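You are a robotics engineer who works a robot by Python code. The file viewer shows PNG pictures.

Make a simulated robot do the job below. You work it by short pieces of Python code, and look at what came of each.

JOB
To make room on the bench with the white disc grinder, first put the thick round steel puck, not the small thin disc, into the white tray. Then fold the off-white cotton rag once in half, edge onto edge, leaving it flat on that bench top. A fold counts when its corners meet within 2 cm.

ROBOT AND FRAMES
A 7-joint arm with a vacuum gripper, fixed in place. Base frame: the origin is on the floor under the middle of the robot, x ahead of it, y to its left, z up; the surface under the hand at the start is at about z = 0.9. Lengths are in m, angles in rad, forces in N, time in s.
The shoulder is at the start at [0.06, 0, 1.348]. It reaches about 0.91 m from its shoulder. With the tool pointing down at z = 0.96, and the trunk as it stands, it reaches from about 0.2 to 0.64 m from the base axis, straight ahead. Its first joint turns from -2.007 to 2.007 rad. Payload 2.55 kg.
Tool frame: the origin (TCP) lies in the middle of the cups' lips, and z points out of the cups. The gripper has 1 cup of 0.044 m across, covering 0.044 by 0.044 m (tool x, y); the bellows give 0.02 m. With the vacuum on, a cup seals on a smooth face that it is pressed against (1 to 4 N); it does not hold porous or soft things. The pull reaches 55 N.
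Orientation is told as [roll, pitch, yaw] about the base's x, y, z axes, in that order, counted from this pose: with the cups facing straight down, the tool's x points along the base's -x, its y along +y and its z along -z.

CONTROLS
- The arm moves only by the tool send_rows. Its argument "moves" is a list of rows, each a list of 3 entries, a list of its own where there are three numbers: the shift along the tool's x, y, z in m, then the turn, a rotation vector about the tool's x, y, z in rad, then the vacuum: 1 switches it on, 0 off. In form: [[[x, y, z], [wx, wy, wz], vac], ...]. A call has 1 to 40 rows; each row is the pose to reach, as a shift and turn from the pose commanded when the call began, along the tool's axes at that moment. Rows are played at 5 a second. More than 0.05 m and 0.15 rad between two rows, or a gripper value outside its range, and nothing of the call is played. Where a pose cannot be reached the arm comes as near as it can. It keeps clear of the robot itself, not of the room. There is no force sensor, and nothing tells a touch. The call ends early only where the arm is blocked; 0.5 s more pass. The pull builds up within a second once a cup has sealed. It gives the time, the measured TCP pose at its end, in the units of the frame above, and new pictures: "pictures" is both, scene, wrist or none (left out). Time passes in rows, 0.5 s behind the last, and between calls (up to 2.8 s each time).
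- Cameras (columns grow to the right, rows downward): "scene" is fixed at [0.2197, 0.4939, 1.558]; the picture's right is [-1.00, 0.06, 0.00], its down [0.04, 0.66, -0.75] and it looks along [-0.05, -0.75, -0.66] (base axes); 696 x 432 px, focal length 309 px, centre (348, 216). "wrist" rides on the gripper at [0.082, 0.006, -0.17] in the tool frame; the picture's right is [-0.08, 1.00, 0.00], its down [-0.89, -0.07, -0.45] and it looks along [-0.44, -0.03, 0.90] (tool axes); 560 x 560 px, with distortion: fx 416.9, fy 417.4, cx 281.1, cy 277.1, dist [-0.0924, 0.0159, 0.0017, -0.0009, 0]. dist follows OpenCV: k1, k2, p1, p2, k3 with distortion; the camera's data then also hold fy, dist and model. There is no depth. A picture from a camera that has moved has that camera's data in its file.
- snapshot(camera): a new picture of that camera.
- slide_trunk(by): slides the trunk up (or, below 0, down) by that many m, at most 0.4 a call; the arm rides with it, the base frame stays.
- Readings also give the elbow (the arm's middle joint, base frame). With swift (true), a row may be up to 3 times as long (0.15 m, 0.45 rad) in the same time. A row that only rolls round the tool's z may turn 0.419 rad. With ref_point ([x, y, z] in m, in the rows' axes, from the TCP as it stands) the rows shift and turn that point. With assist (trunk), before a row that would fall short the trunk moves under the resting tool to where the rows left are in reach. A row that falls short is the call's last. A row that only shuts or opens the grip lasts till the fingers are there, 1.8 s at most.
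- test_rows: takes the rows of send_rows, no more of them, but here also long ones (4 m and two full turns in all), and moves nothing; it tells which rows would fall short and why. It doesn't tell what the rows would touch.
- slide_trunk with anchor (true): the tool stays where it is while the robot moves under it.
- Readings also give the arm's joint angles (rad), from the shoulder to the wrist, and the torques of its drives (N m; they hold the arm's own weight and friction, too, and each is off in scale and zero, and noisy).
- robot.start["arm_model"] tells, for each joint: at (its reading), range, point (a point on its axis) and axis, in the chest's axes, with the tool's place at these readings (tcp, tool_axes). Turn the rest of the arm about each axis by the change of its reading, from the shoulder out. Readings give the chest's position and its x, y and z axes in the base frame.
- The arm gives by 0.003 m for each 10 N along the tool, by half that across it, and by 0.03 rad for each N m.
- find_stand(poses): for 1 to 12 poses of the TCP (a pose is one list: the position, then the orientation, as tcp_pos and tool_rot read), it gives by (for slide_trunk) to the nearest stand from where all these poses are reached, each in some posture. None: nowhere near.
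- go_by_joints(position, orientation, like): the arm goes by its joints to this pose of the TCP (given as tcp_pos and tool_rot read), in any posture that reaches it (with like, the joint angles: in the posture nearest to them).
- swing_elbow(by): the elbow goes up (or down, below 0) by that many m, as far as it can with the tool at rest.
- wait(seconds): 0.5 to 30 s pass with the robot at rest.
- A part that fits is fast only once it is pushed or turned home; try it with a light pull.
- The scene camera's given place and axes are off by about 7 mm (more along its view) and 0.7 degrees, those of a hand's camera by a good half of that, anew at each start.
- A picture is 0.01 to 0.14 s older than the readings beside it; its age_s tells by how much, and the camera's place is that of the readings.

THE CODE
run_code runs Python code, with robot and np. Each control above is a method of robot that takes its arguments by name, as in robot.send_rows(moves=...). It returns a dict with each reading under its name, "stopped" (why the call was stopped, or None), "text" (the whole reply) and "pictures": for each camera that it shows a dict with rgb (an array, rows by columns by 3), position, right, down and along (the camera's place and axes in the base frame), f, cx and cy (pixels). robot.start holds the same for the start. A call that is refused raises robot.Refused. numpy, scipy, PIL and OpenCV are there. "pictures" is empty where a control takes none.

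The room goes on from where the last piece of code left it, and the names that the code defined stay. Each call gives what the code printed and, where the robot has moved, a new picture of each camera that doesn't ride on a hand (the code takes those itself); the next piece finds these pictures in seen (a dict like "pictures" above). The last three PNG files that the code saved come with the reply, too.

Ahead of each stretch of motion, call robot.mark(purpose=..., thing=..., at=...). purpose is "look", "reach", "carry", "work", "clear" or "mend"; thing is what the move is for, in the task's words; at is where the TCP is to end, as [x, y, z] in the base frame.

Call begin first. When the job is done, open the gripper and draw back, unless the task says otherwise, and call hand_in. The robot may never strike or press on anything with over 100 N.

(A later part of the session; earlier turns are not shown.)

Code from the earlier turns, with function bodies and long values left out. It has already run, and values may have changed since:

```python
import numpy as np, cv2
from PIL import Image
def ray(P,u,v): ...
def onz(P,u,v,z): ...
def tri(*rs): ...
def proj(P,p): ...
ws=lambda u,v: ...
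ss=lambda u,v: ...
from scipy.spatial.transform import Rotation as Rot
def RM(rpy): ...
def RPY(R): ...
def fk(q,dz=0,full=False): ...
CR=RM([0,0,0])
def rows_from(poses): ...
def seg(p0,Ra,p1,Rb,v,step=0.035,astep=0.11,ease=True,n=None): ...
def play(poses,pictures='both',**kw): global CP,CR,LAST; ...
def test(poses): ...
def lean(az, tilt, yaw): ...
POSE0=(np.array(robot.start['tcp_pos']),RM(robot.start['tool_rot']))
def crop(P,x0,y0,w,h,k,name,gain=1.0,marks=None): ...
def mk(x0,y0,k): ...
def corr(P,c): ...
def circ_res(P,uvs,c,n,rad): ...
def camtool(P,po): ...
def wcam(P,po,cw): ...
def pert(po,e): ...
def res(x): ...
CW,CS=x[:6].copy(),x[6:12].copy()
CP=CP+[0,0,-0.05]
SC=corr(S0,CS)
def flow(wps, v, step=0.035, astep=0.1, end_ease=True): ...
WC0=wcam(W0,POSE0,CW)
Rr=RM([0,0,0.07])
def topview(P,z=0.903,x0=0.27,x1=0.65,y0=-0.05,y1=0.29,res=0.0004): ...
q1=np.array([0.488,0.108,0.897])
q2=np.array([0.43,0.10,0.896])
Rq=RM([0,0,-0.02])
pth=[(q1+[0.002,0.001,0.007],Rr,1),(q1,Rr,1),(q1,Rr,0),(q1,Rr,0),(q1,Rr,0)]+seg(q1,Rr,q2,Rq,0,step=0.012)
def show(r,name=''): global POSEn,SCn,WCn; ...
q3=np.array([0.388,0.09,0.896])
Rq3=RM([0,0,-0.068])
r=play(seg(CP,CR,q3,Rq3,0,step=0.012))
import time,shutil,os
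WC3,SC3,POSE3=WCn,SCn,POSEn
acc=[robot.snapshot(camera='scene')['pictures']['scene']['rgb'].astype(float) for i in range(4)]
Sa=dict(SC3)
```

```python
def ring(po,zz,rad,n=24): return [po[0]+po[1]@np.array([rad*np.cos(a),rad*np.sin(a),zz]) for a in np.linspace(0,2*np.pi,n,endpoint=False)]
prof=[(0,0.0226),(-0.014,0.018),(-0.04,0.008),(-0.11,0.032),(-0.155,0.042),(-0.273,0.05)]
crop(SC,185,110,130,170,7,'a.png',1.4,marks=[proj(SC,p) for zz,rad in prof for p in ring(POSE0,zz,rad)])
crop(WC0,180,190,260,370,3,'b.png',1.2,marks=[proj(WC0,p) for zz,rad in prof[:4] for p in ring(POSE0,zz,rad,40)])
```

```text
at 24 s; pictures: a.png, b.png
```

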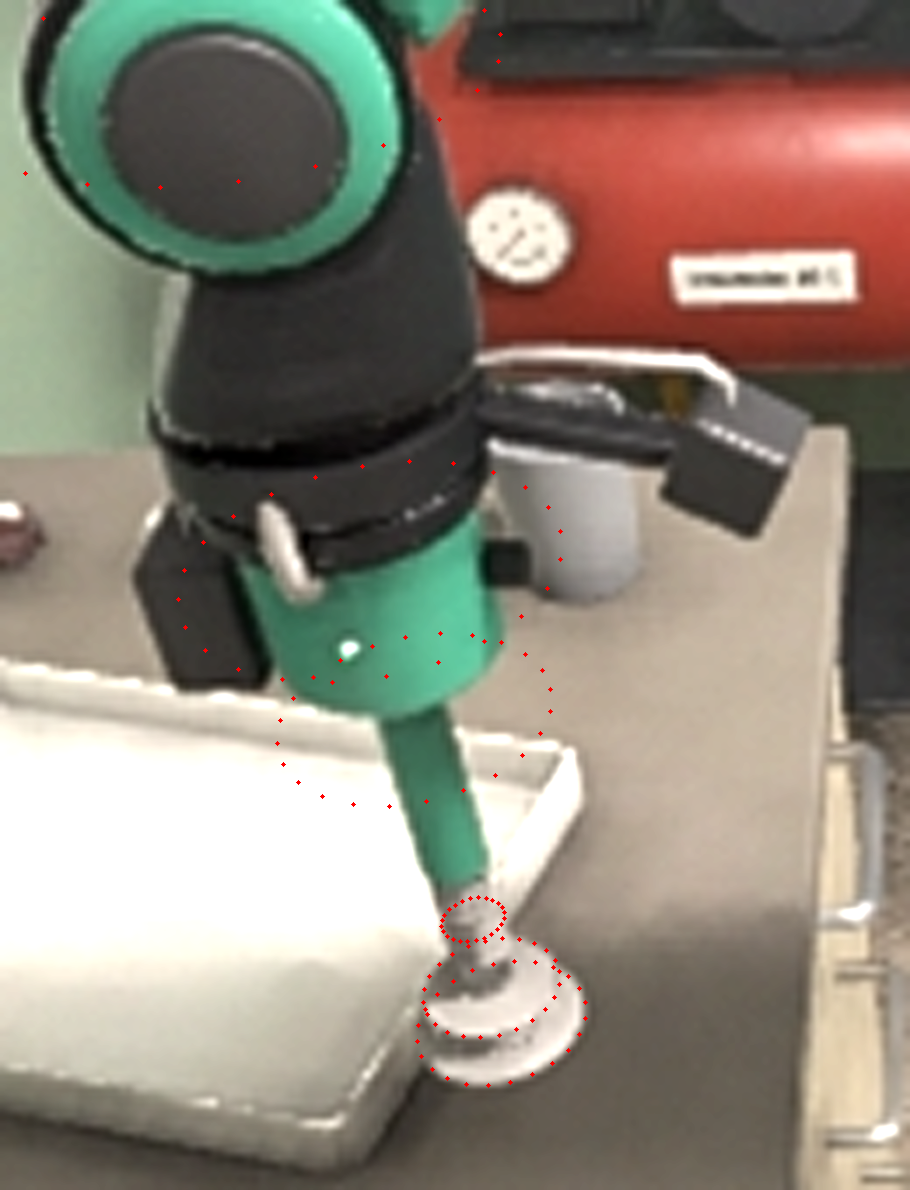

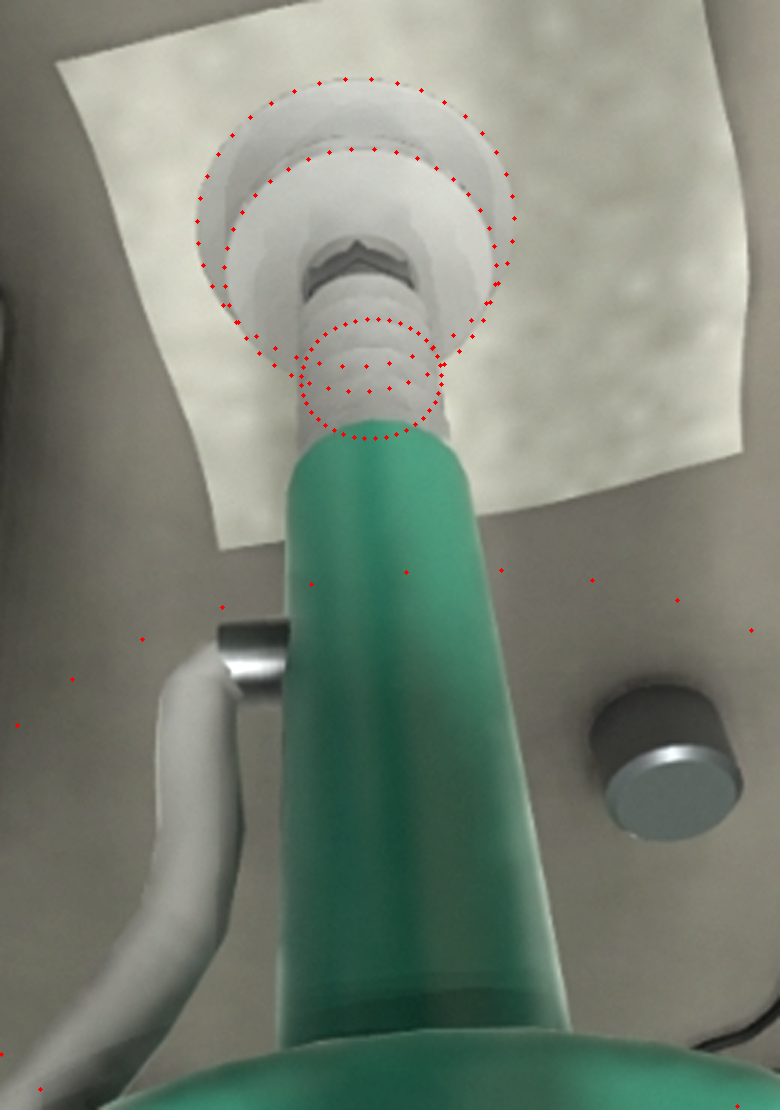

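```python
src=r'''
import numpy as np
from scipy.spatial.transform import Rotation as Rot, Slerp
import scipy.sparse as sp
R0=np.diag([-1.,1,-1]); XE=0.319; ZB=0.900
def cyl(r,z,R,z0,z1):
    a=r-R; zc=(z0+z1)/2; s=np.sign(z-zc); b=np.abs(z-zc)-(z1-z0)/2
    ap,bp=np.maximum(a,0),np.maximum(b,0); o=np.sqrt(ap*ap+bp*bp); ins=o==0
    d=np.where(ins,np.maximum(a,b),o); o=o+1e-12
    return d,np.where(ins,a>b,ap/o),np.where(ins,a<=b,bp/o)*s
PARTS=np.array([[0.022,-0.008,0],[0.018,-0.016,-0.004],[0.0085,-0.14,-0.01],[0.026,-0.18,-0.14],[0.038,-0.31,-0.18]])
class Cloth:
    def __init__(s,n=9,c=0.012,mub=0.7,mut=1.3,muc=0.7,damp=3.0,seed=0,rad=0.0012,parts=PARTS,shear=1.0,selfc=True,flip=False):
        s.n=n;s.mub=mub;s.mut=mut;s.muc=muc;s.damp=damp;s.rad=rad;s.parts=parts;s.dt=5e-4;s.selfc=selfc
        rng=np.random.default_rng(seed); l=0.198/(n-1); s.l=l
        I,J=np.meshgrid(range(n),range(n),indexing='ij'); N=n*n; s.N=N
        X=np.stack([I.ravel()*l,J.ravel()*l,np.zeros(N)],1); X[:,:2]+=rng.normal(0,0.0007,(N,2))
        T=[]
        for i in range(n-1):
            for j in range(n-1):
                a,b,c_,d=i*n+j,(i+1)*n+j,(i+1)*n+j+1,i*n+j+1
                T+=[(a,b,d),(b,c_,d)] if flip else [(a,b,c_),(a,c_,d)]
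        s.T=T=np.array(T); E={}
        for t in T:
            for k in range(3): E.setdefault(tuple(sorted((t[k],t[(k+1)%3]))),[]).append(t[(k+2)%3])
        s.E=np.array(list(E)); D=np.zeros((len(E),N)); D[range(len(E)),s.E[:,0]]=-1; D[range(len(E)),s.E[:,1]]=1
        s.D=D; s.DT=D.T.copy(); s.l0=np.linalg.norm(D@X,axis=1); s.k=np.where(s.l0>1.25*l,shear,1.0)*3e5
        Q=np.zeros((N,N)); cot=lambda u,v:u@v/np.linalg.norm(np.cross(u,v))
        for (a,b),o in E.items():
            if len(o)<2: continue
            c_,d=o; e0=X[b]-X[a];e1=X[c_]-X[a];e2=X[d]-X[a];e3=X[c_]-X[b];e4=X[d]-X[b]
            c01,c02,c03,c04=cot(e0,e1),cot(e0,e2),cot(-e0,e3),cot(-e0,e4)
            K=np.array([c03+c04,c01+c02,-c01-c03,-c02-c04]); A=(np.linalg.norm(np.cross(e0,e1))+np.linalg.norm(np.cross(e0,e2)))/2
            Q[np.ix_([a,b,c_,d],[a,b,c_,d])]+=np.outer(K,K)/A
        s.Q=Q*c**3*9.81/l**2
        m=max(2,int(round(l/0.005))); rows={}
        for t in T:
            for a in range(m+1):
                for b in range(m+1-a):
                    key=tuple(sorted((int(v),w) for v,w in zip(t,(a,b,m-a-b)) if w)); rows[key]=1
        P=np.zeros((len(rows),N))
        for i,key in enumerate(rows):
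            for v,w in key: P[i,v]=w/m
        s.P=P; s.isv=P.max(1)==1; s.ise=(P>0).sum(1)<=2; s.X=X
        s.x=X+[XE+0.005,-0.01,ZB+rad]; s.v=np.zeros((N,3)); s.ab=np.zeros((len(P),3)); s.at=np.zeros((len(P),3)); s.ac=np.zeros((N,3))
        cen=X[T].mean(1); s.far=np.linalg.norm(X[:,None]-cen[None],axis=2)>1.3*l
        s.side=np.zeros((N,len(T)))
    def place(s,L,yc=0.09):
        u=s.X[:,0]-L; x=s.X.copy(); x[:,1]+=yc-0.099; r=0.006
        a=np.clip(-u/r,0,np.pi/2); rest=np.maximum(-u-r*np.pi/2,0)
        x[:,0]=np.where(u>=0,XE+u,XE-r*np.sin(a)); x[:,2]=np.where(u>=0,ZB+s.rad,ZB+s.rad-r*(1-np.cos(a))-rest)
        x[:,2]+=0.005*np.exp(-(u/0.03)**2); x[:,0]-=0.004*(u<0)
        s.x=x; d=s.damp; s.damp=40; mu=s.mub; s.mub=2; s.run(None,0.5); s.damp=d; s.mub=mu; s.run(None,0.3)
    def fr(s,A,n,pen,vr,k,mu):
        vn=(vr*n).sum(1); fn=np.maximum(k*pen-k*0.0012*vn,0)*(pen>0)
        vt=vr-vn[:,None]*n; A=A+vt*s.dt; A-=(A*n).sum(1)[:,None]*n
        ft=-k[:,None]*(A+0.0008*vt); m=np.sqrt((ft*ft).sum(1))+1e-12; sc=np.minimum(1,mu*fn/m)
        return fn[:,None]*n+ft*sc[:,None],A*sc[:,None]
    def tsdf(s,q,p,R):
        e=q-p; ax=R[:,2]; z=e@ax; rv=e-z[:,None]*ax; r=np.sqrt((rv*rv).sum(1))+1e-12
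        d,nr,nz=cyl(r[:,None],z[:,None],s.parts[:,0],s.parts[:,1],s.parts[:,2]); i=d.argmin(1); a=np.arange(len(i))
        return d[a,i],(nr[a,i]/r)[:,None]*rv+nz[a,i][:,None]*ax
    def bsdf(s,q):
        a=XE+0.002-q[:,0]; zc=ZB-0.0175; sg=np.sign(q[:,2]-zc); b=np.abs(q[:,2]-zc)-0.0155
        ap,bp=np.maximum(a,0),np.maximum(b,0); o=np.sqrt(ap*ap+bp*bp); ins=o==0
        d=np.where(ins,np.maximum(a,b),o)-0.002; o=o+1e-12; n=np.zeros_like(q)
        n[:,0]=-np.where(ins,a>b,ap/o); n[:,2]=np.where(ins,a<=b,bp/o)*sg
        return d,n
    def selfpairs(s):
        x=s.x; A,B,C=x[s.T[:,0]],x[s.T[:,1]],x[s.T[:,2]]; cen=(A+B+C)/3
        d2=((x[:,None]-cen[None])**2).sum(2); vi,ti=np.nonzero((d2<(0.95*s.l)**2)&s.far)
        old=s.side; s.side=np.zeros_like(old)
        if len(vi)==0: return None
        e1,e2=(B-A)[ti],(C-A)[ti]; n=np.cross(e1,e2); ar=np.linalg.norm(n,axis=1); n/=ar[:,None]; w=x[vi]-A[ti]
        h=(w*n).sum(1); u=(np.cross(w,e2)*n).sum(1)/ar; v=(np.cross(e1,w)*n).sum(1)/ar
        inside=(u>-0.02)&(v>-0.02)&(u+v<1.02); near=(u>-0.2)&(v>-0.2)&(u+v<1.2)
        sd=np.where((old[vi,ti]!=0)&(np.abs(h)<0.004),old[vi,ti],np.sign(h)); s.side[vi[near],ti[near]]=sd[near]
        ok=inside&(np.abs(h)<0.008)
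        if not ok.any(): return None
        vi,ti,u,v,n,sd=vi[ok],ti[ok],u[ok],v[ok],n[ok],sd[ok]
        _,f=np.unique(vi,return_index=True); vi,ti,u,v,n,sd=vi[f],ti[f],u[f],v[f],n[f],sd[f]
        G=np.zeros((len(vi),s.N)); a=np.arange(len(vi)); G[a,vi]=1; G[a,s.T[ti,0]]-=1-u-v; G[a,s.T[ti,1]]-=u; G[a,s.T[ti,2]]-=v
        return vi,G,n*sd[:,None]
    def run(s,traj,T,snaps=None,every=0.25):
        dt=s.dt; ns=int(T/dt/10)
        for it in range(ns):
            t=it*10*dt; q=s.P@s.x
            d,_=s.bsdf(q); ib=np.nonzero((d<0.006)&(s.isv|(s.ise&(q[:,0]<XE+0.006))))[0]; Pb=s.P[ib]; Ab=s.ab[ib]; kb=np.where(s.isv[ib],2e5,6e4)
            itl=[]
            if traj is not None:
                p0,Ra=traj(t); p1,Rb=traj(t+10*dt); vt=(p1-p0)/(10*dt); W=(Rb@Ra.T-np.eye(3))/(10*dt)
                d,_=s.tsdf(q,p0,Ra); itl=np.nonzero(d<0.006)[0]; Pt=s.P[itl]; At=s.at[itl]; kt=np.full(len(itl),2.5e4)
            sc=s.selfpairs() if s.selfc else None
            if sc is not None: vi,G,nc=sc; Ac=s.ac[vi]; kc=np.full(len(vi),5e4)
            for k in range(10):
                x,v=s.x,s.v; e=s.D@x; L=np.sqrt((e*e).sum(1)); e/=L[:,None]
                f=-s.DT@(e*(s.k*(L-s.l0+0.0005*((s.D@v)*e).sum(1)))[:,None])-s.Q@(x+0.005*v)-s.damp*v; f[:,2]-=9.81
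                if len(ib):
                    d,n=s.bsdf(Pb@x); F,Ab=s.fr(Ab,n,s.rad-d,Pb@v,kb,s.mub); f+=Pb.T@F
                if len(itl):
                    p=p0+vt*k*dt; q=Pt@x; d,n=s.tsdf(q,p,Ra+(Rb-Ra)*k/10); F,At=s.fr(At,n,s.rad-d,Pt@v-vt-(q-p)@W.T,kt,s.mut); f+=Pt.T@F
                if sc is not None:
                    F,Ac=s.fr(Ac,nc,2*s.rad-((G@x)*nc).sum(1),G@v,kc,s.muc); f+=G.T@F
                s.v=v+f*dt; s.x=x+s.v*dt
            s.ab[:]=0; s.ab[ib]=Ab; s.at[:]=0; s.ac[:]=0
            if len(itl): s.at[itl]=At
            if sc is not None: s.ac[vi]=Ac
            if snaps is not None and it%int(round(every/dt/10))==0: snaps.append((s.x.copy(),traj(t) if traj else None))
    def gaps(s):
        n=s.n; x=s.x.reshape(n,n,3); return np.round(np.array([x[0,0]-x[-1,0],x[0,n//2]-x[-1,n//2],x[0,-1]-x[-1,-1]])*100,1)
def mktraj(keys):
    ts=np.array([k[0] for k in keys]); ps=np.array([k[1] for k in keys],float)
    sl=Slerp(ts,Rot.from_matrix(np.array([k[2] for k in keys])))
    tt=np.arange(0,ts[-1]+0.005,0.005); tt=np.minimum(tt,ts[-1]); Rs=sl(tt).as_matrix(); P=np.stack([np.interp(tt,ts,ps[:,i]) for i in range(3)],1)
    from scipy.ndimage import gaussian_filter1d
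    P=gaussian_filter1d(P,10,axis=0,mode='nearest')
    def f(t):
        i=min(int(round(t/0.005)),len(tt)-1); return P[i],Rs[i]
    return f,ts[-1]
def draw(c,x,tool,size=200):
    import cv2
    ims=[]
    for (a,b,dp) in (((1,0,0),(0,0,-1),(0,1,0)),((1,0,0),(0,-1,0),(0,0,-1))):
        a,b,dp=map(np.array,(a,b,dp)); o=np.array([0.39,0.09,0.91]); sc=size/0.27; H=size if b[1] else int(size*0.8)
        pr=lambda p:np.stack([(p-o)@a*sc+size/2,(p-o)@b*sc+H/2],-1).astype(np.int32)
        im=np.full((H,size,3),255,np.uint8)
        cv2.rectangle(im,tuple(map(int,pr(np.array([XE,1,ZB])))),tuple(map(int,pr(np.array([1,-1,ZB-0.035])))),(200,200,200),-1)
        for t in c.T[np.argsort(-x[c.T].mean(1)@dp)]:
            n=np.cross(x[t[1]]-x[t[0]],x[t[2]]-x[t[0]]); n/=np.linalg.norm(n); k=n@-dp
            col=np.array((120,160,255) if k>0 else (255,170,90))*(0.5+0.5*abs(k))
            cv2.fillConvexPoly(im,pr(x[t]),col.tolist()); cv2.polylines(im,[pr(x[t])],True,(col*0.7).tolist(),1)
        if tool is not None:
            p,R=tool; an=np.linspace(0,2*np.pi,16)
            for rr,z0,z1 in c.parts:
                pts=np.concatenate([p+np.stack([rr*np.cos(an),rr*np.sin(an),np.full(16,z)],1)@R.T for z in (z0,z1)])
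                cv2.polylines(im,[cv2.convexHull(pr(pts))],True,(0,130,0),1)
        ims.append(im)
    return np.vstack(ims)
'''
open('csim.py','w').write(src)
import importlib,sys; sys.path.insert(0,'.'); import csim; importlib.reload(csim)
ims=[]
for n,c in ((9,0.004),(9,0.012),(9,0.016),(13,0.012),(13,0.016)):
    t0=time.time(); cl=csim.Cloth(n=n,c=c); cl.place(0.039); X_=cl.x.reshape(n,n,3)
    print(n,c,X_[0,[0,n//2,-1]][:,[0,2]].ravel(),X_[-1,0,0],time.time()-t0); ims.append(csim.draw(cl,cl.x,None,260))
Image.fromarray(np.hstack(ims)).save('a.png')
```

```text
9 0.004 [0.309  0.8681 0.3086 0.8675 0.3101 0.8668] 0.4782225623737557 0.6762862205505371
9 0.012 [0.3068 0.8683 0.3065 0.8676 0.3094 0.8669] 0.47822276037835304 0.6559884548187256
9 0.016 [0.3041 0.8688 0.304  0.868  0.3081 0.8669] 0.4782229125741223 0.6335875988006592
13 0.012 [0.3101 0.8658 0.3115 0.8635 0.3136 0.8653] 0.47886079419340566 1.7047903537750244
13 0.016 [0.3059 0.8666 0.3078 0.8642 0.3115 0.8654] 0.4788609273886502 1.595726490020752
at 24 s; pictures: a.png
```

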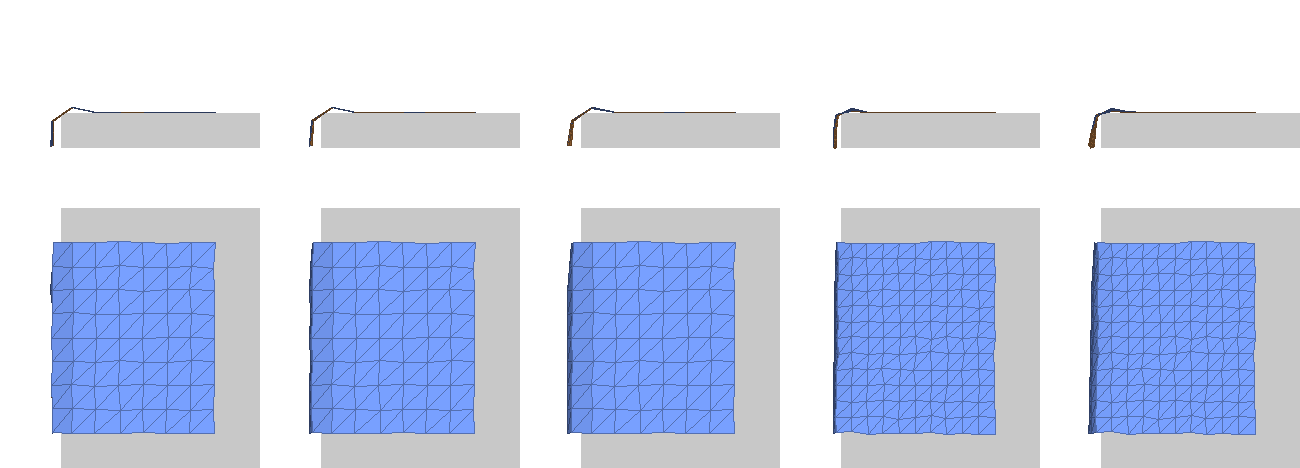

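```python
XE=0.319
def sim(keys,L,nf=9,size=170,yc=0.09,**kw):
    cl=csim.Cloth(**kw); cl.place(L,yc); tr,T=csim.mktraj(keys); sn=[]
    cl.run(tr,T+0.6,sn,every=(T+0.55)/(nf-1)); sn=sn[:nf-1]+[(cl.x.copy(),None)]
    return cl,np.hstack([csim.draw(cl,a,b_,size) for a,b_ in sn])
def s1(L,tilt=0.0,h=0.03,y=0.09):
    R=RM([0,-tilt,0]); rim=R@np.array([-0.022,0,-0.004]) # far rim
    zh=0.9-L+0.005
    k=[(0,[XE-0.003,y,zh-0.025]),(0.6,[XE-0.003,y,zh+0.008]),(1.1,[XE-0.35*L,y,0.9-0.5*L]),(1.6,[XE-0.45*L,y,0.9]),(2.1,[XE-0.25*L,y,0.9+h]),(2.6,[XE+0.01,y,0.9+h]),(3.8,[XE+L+0.03,y,0.9+h*0.7])]
    return [(t,np.array(p)-rim,R) for t,p in k]
out=[]
for L,tilt,h in ((0.05,0,0.025),(0.09,0,0.04),(0.09,0.4,0.04),(0.07,0.4,0.035)):
    t0=time.time(); cl,im=sim(s1(L,tilt,h),L,nf=10,n=9,c=0.012); out.append(im); print(L,tilt,h,cl.gaps().tolist(),round(time.time()-t0,1))
Image.fromarray(np.vstack(out)).save('a.png')
```

```text
0.05 0 0.025 [[-15.4, 0.0, -4.9], [-15.4, -0.1, -5.0], [-15.2, -0.0, -5.1]] 5.8
0.09 0 0.04 [[-11.5, 0.0, -8.6], [-11.3, -0.0, -8.7], [-11.3, 0.0, -8.7]] 5.4
0.09 0.4 0.04 [[-11.1, 0.0, -8.8], [-10.9, -0.1, -8.9], [-10.9, -0.0, -8.9]] 5.9
0.07 0.4 0.035 [[-15.1, 10.0, -0.0], [-9.5, -1.3, 1.1], [-12.5, -4.6, 0.0]] 8.4
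at 24 s; pictures: a.png
```

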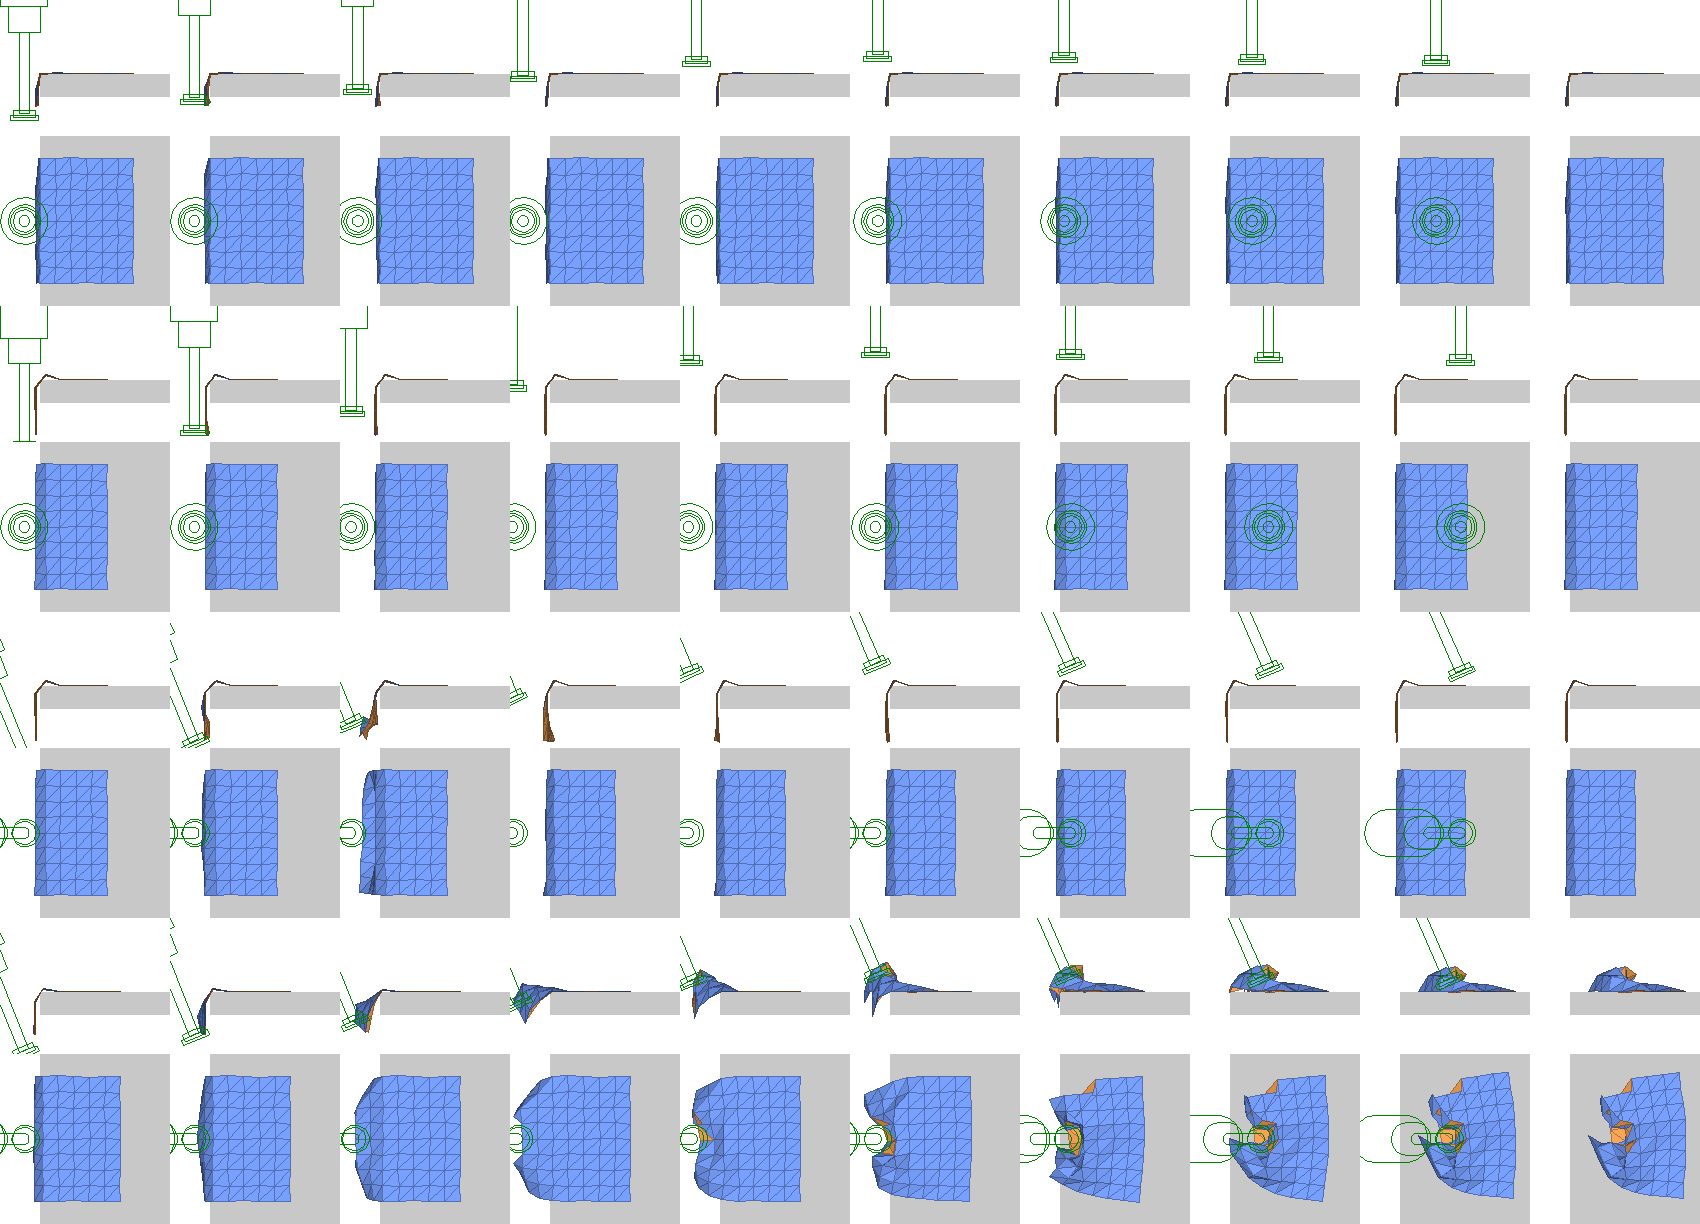

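```python
open('work.py','w').write(r'''
import os
os.environ['OMP_NUM_THREADS']='1';os.environ['OPENBLAS_NUM_THREADS']='1'
import sys,pickle,numpy as np,csim,multiprocessing as mp
def job(j):
    cl=csim.Cloth(**j.get('kw',{}))
    if 'x' in j:
        cl.x=j['x'].copy(); d=cl.damp; cl.damp=40; mu=cl.mub; cl.mub=2; cl.run(None,0.4); cl.damp=d; cl.mub=mu; cl.run(None,0.2)
    else: cl.place(j['L'],j.get('yc',0.09))
    tr,T=csim.mktraj(j['keys']); sn=[]; nf=j.get('nf',10)
    cl.run(tr,T+0.5,sn,every=(T+0.3)/(nf-2)); sn=sn[:nf-1]+[(cl.x.copy(),None)]
    while len(sn)<nf: sn.append(sn[-1])
    return dict(x=cl.x,gaps=cl.gaps(),sn=sn,im=np.hstack([csim.draw(cl,a,b,j.get('size',170)) for a,b in sn]))
if __name__=='__main__':
    js=pickle.load(open(sys.argv[1],'rb'))
    with mp.Pool(2) as p: r=p.map(job,js,1)
    pickle.dump(r,open(sys.argv[2],'wb'))
''')
import subprocess,pickle
def batch(js,names=None,per=4):
    t0=time.time(); pickle.dump(js,open('jobs.pkl','wb'))
    o=subprocess.run([sys.executable,'work.py','jobs.pkl','res.pkl'],capture_output=True,text=True)
    if o.returncode: print(o.stderr[-1500:]); return
    rs=pickle.load(open('res.pkl','rb'))
    for i,r_ in enumerate(rs): print(i,names[i] if names else '',r_['gaps'].tolist())
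    for k in range(0,min(len(rs),3*per),per): Image.fromarray(np.vstack([r_['im'] for r_ in rs[k:k+per]])).save('abc'[k//per]+'.png')
    print('s',round(time.time()-t0)); return rs
def barR(phi,inc):
    z=np.array([np.sin(phi)*np.cos(inc),np.cos(phi)*np.cos(inc),-np.sin(inc)])
    xx=np.array([0,0,1.])-z*z[2]; xx/=np.linalg.norm(xx)
    return np.array([xx,np.cross(z,xx),z]).T
def s2(L,phi,inc,yt,h=0.035,deep=0.0):
    R=barR(phi,inc); R2=barR(phi*0.3,0.15); zh=0.9-L+0.005; xa=XE-0.025
    return [(0,[xa+deep,yt,zh-0.04],R),(0.6,[xa+deep,yt,zh+0.0],R),(0.9,[xa,yt,zh+0.01],R),(1.8,[xa,yt,0.905],R),(2.3,[xa+0.01,yt,0.9+h],R2),(3.8,[XE+L+0.04,yt,0.9+h],R2)]
js=[];nm=[]
for L in (0.06,0.09):
    for phi,inc,yt in ((0.1,0,0.17),(0.25,0,0.17),(0.25,0,0.10),(0.12,0.1,0.21)):
        js.append(dict(L=L,keys=s2(L,phi,inc,yt),kw=dict(n=9,c=0.012))); nm.append((L,phi,inc,yt))
rs=batch(js,nm)
```

```text
0 (0.06, 0.1, 0, 0.17) [[-14.7, 0.9, -6.6], [-14.2, 0.6, -6.2], [-13.0, -0.2, -5.5]]
1 (0.06, 0.25, 0, 0.17) [[-14.3, -1.0, -5.9], [-13.5, -1.4, -6.5], [-12.4, -1.4, -7.6]]
2 (0.06, 0.25, 0, 0.1) [[-14.4, -0.2, -5.9], [-14.3, -0.3, -6.1], [-13.9, -0.2, -6.2]]
3 (0.06, 0.12, 0.1, 0.21) [[-14.9, 0.0, -5.4], [-14.7, -0.1, -5.5], [-14.7, -0.0, -5.5]]
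4 (0.09, 0.1, 0, 0.17) [[-10.3, -0.4, -10.0], [-9.4, -0.5, -10.2], [-9.5, -0.7, -10.4]]
5 (0.09, 0.25, 0, 0.17) [[-11.5, -0.0, -8.6], [-11.2, -0.1, -8.8], [-11.1, -0.1, -8.8]]
6 (0.09, 0.25, 0, 0.1) [[-9.8, 0.7, 0.0], [-9.1, -2.7, -0.1], [-13.1, -8.9, -1.7]]
7 (0.09, 0.12, 0.1, 0.21) [[-11.6, 0.0, -8.6], [-11.4, -0.0, -8.7], [-11.4, 0.0, -8.7]]
s 26
at 24 s; pictures: a.png, b.png
```

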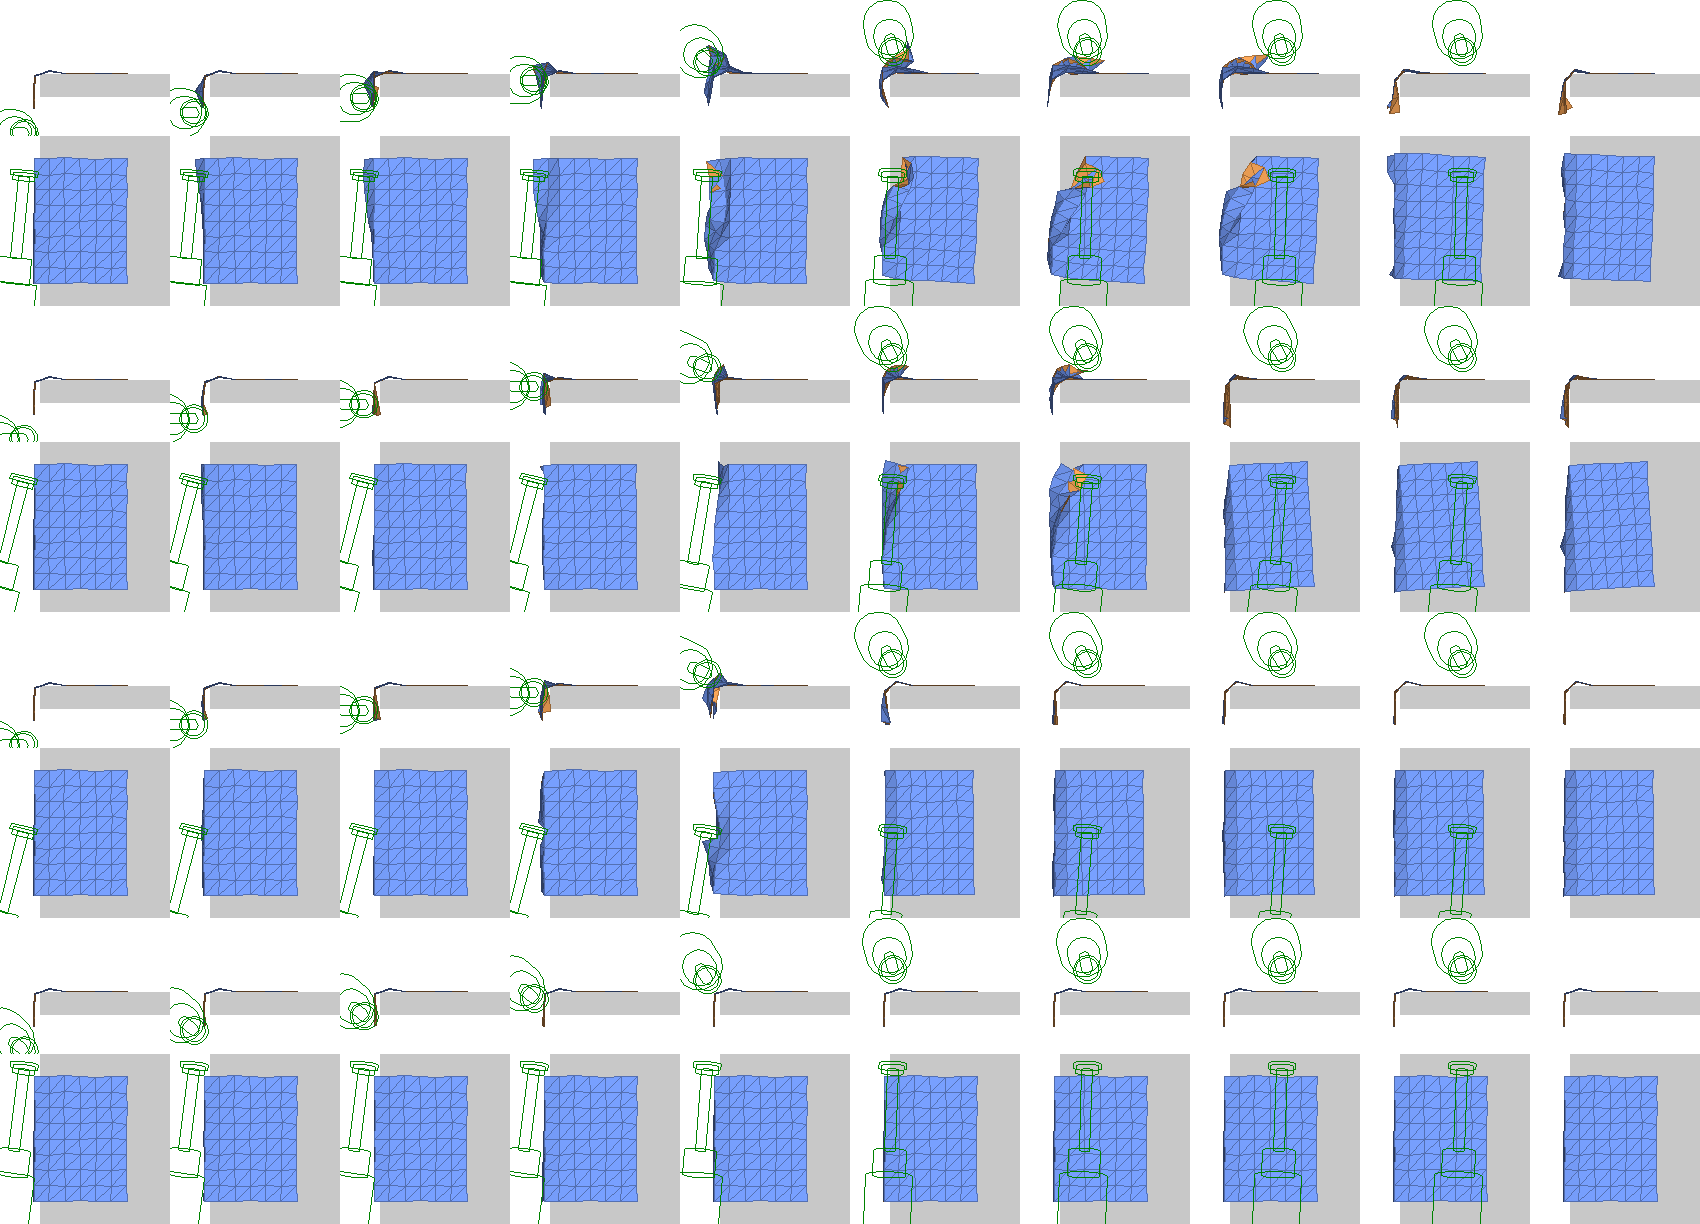

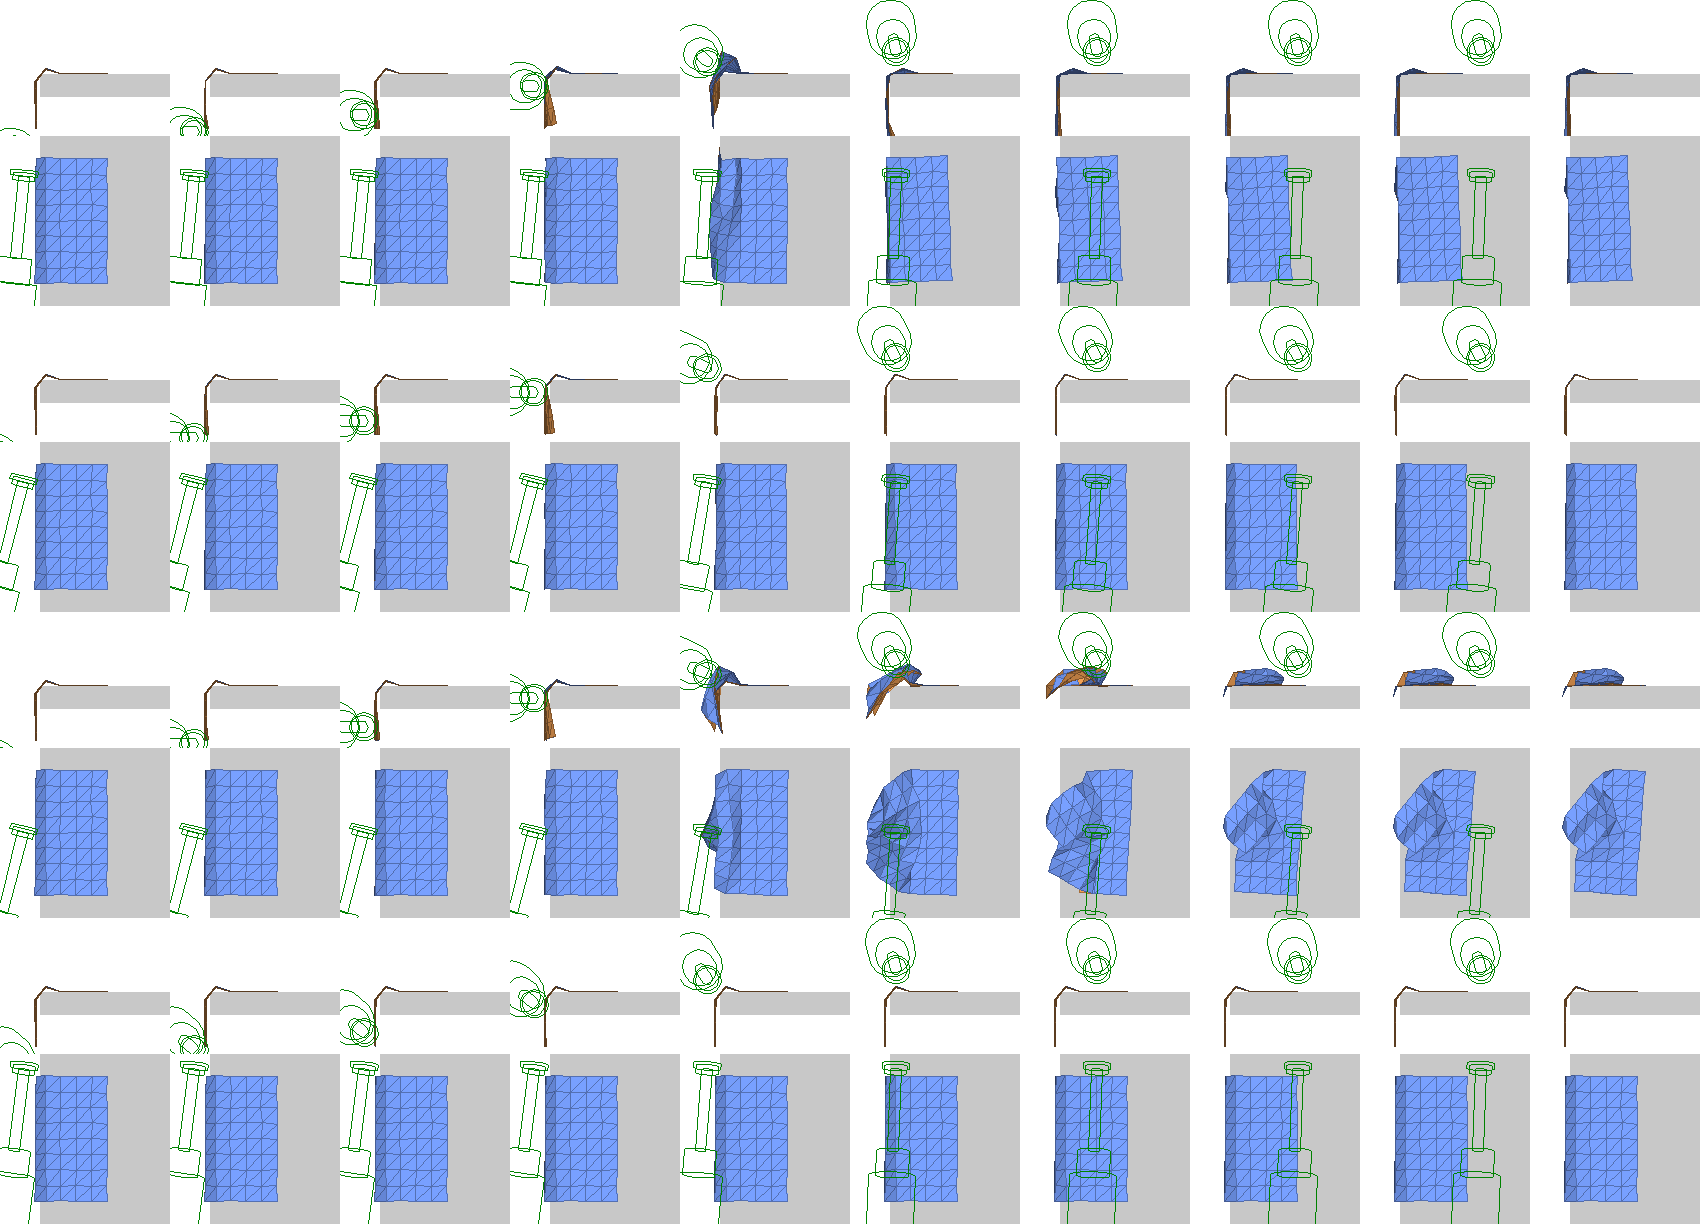

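```python
def barR(phi,inc,roll=0.0):
    # tool z along +y turned toward the bench by phi, dipped by inc; roll>0 takes the camera from up toward the robot
    z=np.array([np.sin(phi)*np.cos(inc),np.cos(phi)*np.cos(inc),-np.sin(inc)])
    xx=np.array([0,0,1.])-z*z[2]; xx/=np.linalg.norm(xx)
    return np.array([xx,np.cross(z,xx),z]).T@Rot.from_rotvec([0,0,-roll]).as_matrix()
print(barR(0,0,0.5)[:,0])
def s3(L,phi=0.25,inc=0.05,y0=-0.01,h=0.035,zr=0.84,xr=0.308,ye=0.18,roll=1.6,ys=0.025):
    zh=0.9-L+0.004
    return [(0,[xr,y0+ys,zh-0.035],barR(phi,inc,0)),(0.4,[xr,y0+ys,zh-0.02],barR(phi,inc,0)),(1.4,[xr,y0+ys,min(zr,zh+0.012)],barR(phi,inc,roll)),(1.7,[xr,y0+ys+0.01,zr],barR(phi,inc,roll)),
      (3.2,[xr,y0+ye,zr],barR(phi,inc,roll)),(3.6,[0.29,y0+ye,zr+0.01],barR(phi*.7,inc,roll)),(4.3,[0.29,y0+ye,0.91],barR(phi*.4,inc,roll)),(4.7,[0.31,y0+ye,0.9+h],barR(0.05,0.12,roll)),(6.2,[XE+L+0.04,y0+ye,0.9+h],barR(0.05,0.12,roll))]
js=[];nm=[]
for L,kw in ((0.095,{}),(0.08,{}),(0.095,dict(ys=0.04)),(0.095,dict(phi=0.4))):
    for ck in (dict(n=9,c=0.012),dict(n=11,c=0.016,mut=1.8)):
        js.append(dict(L=L,keys=s3(L,**kw),kw=ck,nf=11,size=160)); nm.append((L,kw,ck))
rs=batch(js,nm)
```

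```text
[-0.4794  0.      0.8776]
0 (0.095, {}, {'n': 9, 'c': 0.012}) [[-4.8, 6.8, 5.2], [-3.8, -2.3, 2.1], [-10.3, -8.8, 0.0]]
1 (0.095, {}, {'n': 11, 'c': 0.016, 'mut': 1.8}) [[-4.0, 6.3, 3.8], [-4.9, 0.7, 1.9], [-5.8, -3.8, 0.0]]
2 (0.08, {}, {'n': 9, 'c': 0.012}) [[-2.3, 3.1, 4.6], [2.4, 2.6, 5.9], [-4.5, 1.0, 0.3]]
3 (0.08, {}, {'n': 11, 'c': 0.016, 'mut': 1.8}) [[-4.4, 7.3, 2.6], [-1.3, 6.8, 2.0], [-4.6, -0.1, 0.9]]
4 (0.095, {'ys': 0.04}, {'n': 9, 'c': 0.012}) [[-4.7, 5.4, 5.3], [2.0, -2.7, 1.7], [-0.2, -13.6, -0.0]]
5 (0.095, {'ys': 0.04}, {'n': 11, 'c': 0.016, 'mut': 1.8}) [[-1.8, 9.7, 2.4], [2.1, -0.3, 1.5], [-0.4, -1.7, 3.5]]
6 (0.095, {'phi': 0.4}, {'n': 9, 'c': 0.012}) [[-5.3, 5.0, 2.6], [1.3, 1.6, 2.1], [-3.6, -5.3, 0.0]]
7 (0.095, {'phi': 0.4}, {'n': 11, 'c': 0.016, 'mut': 1.8}) [[-4.9, 6.6, 4.3], [-4.0, 5.3, 4.0], [-7.5, -3.8, 0.0]]
s 61
at 24 s; pictures: a.png, b.png
```

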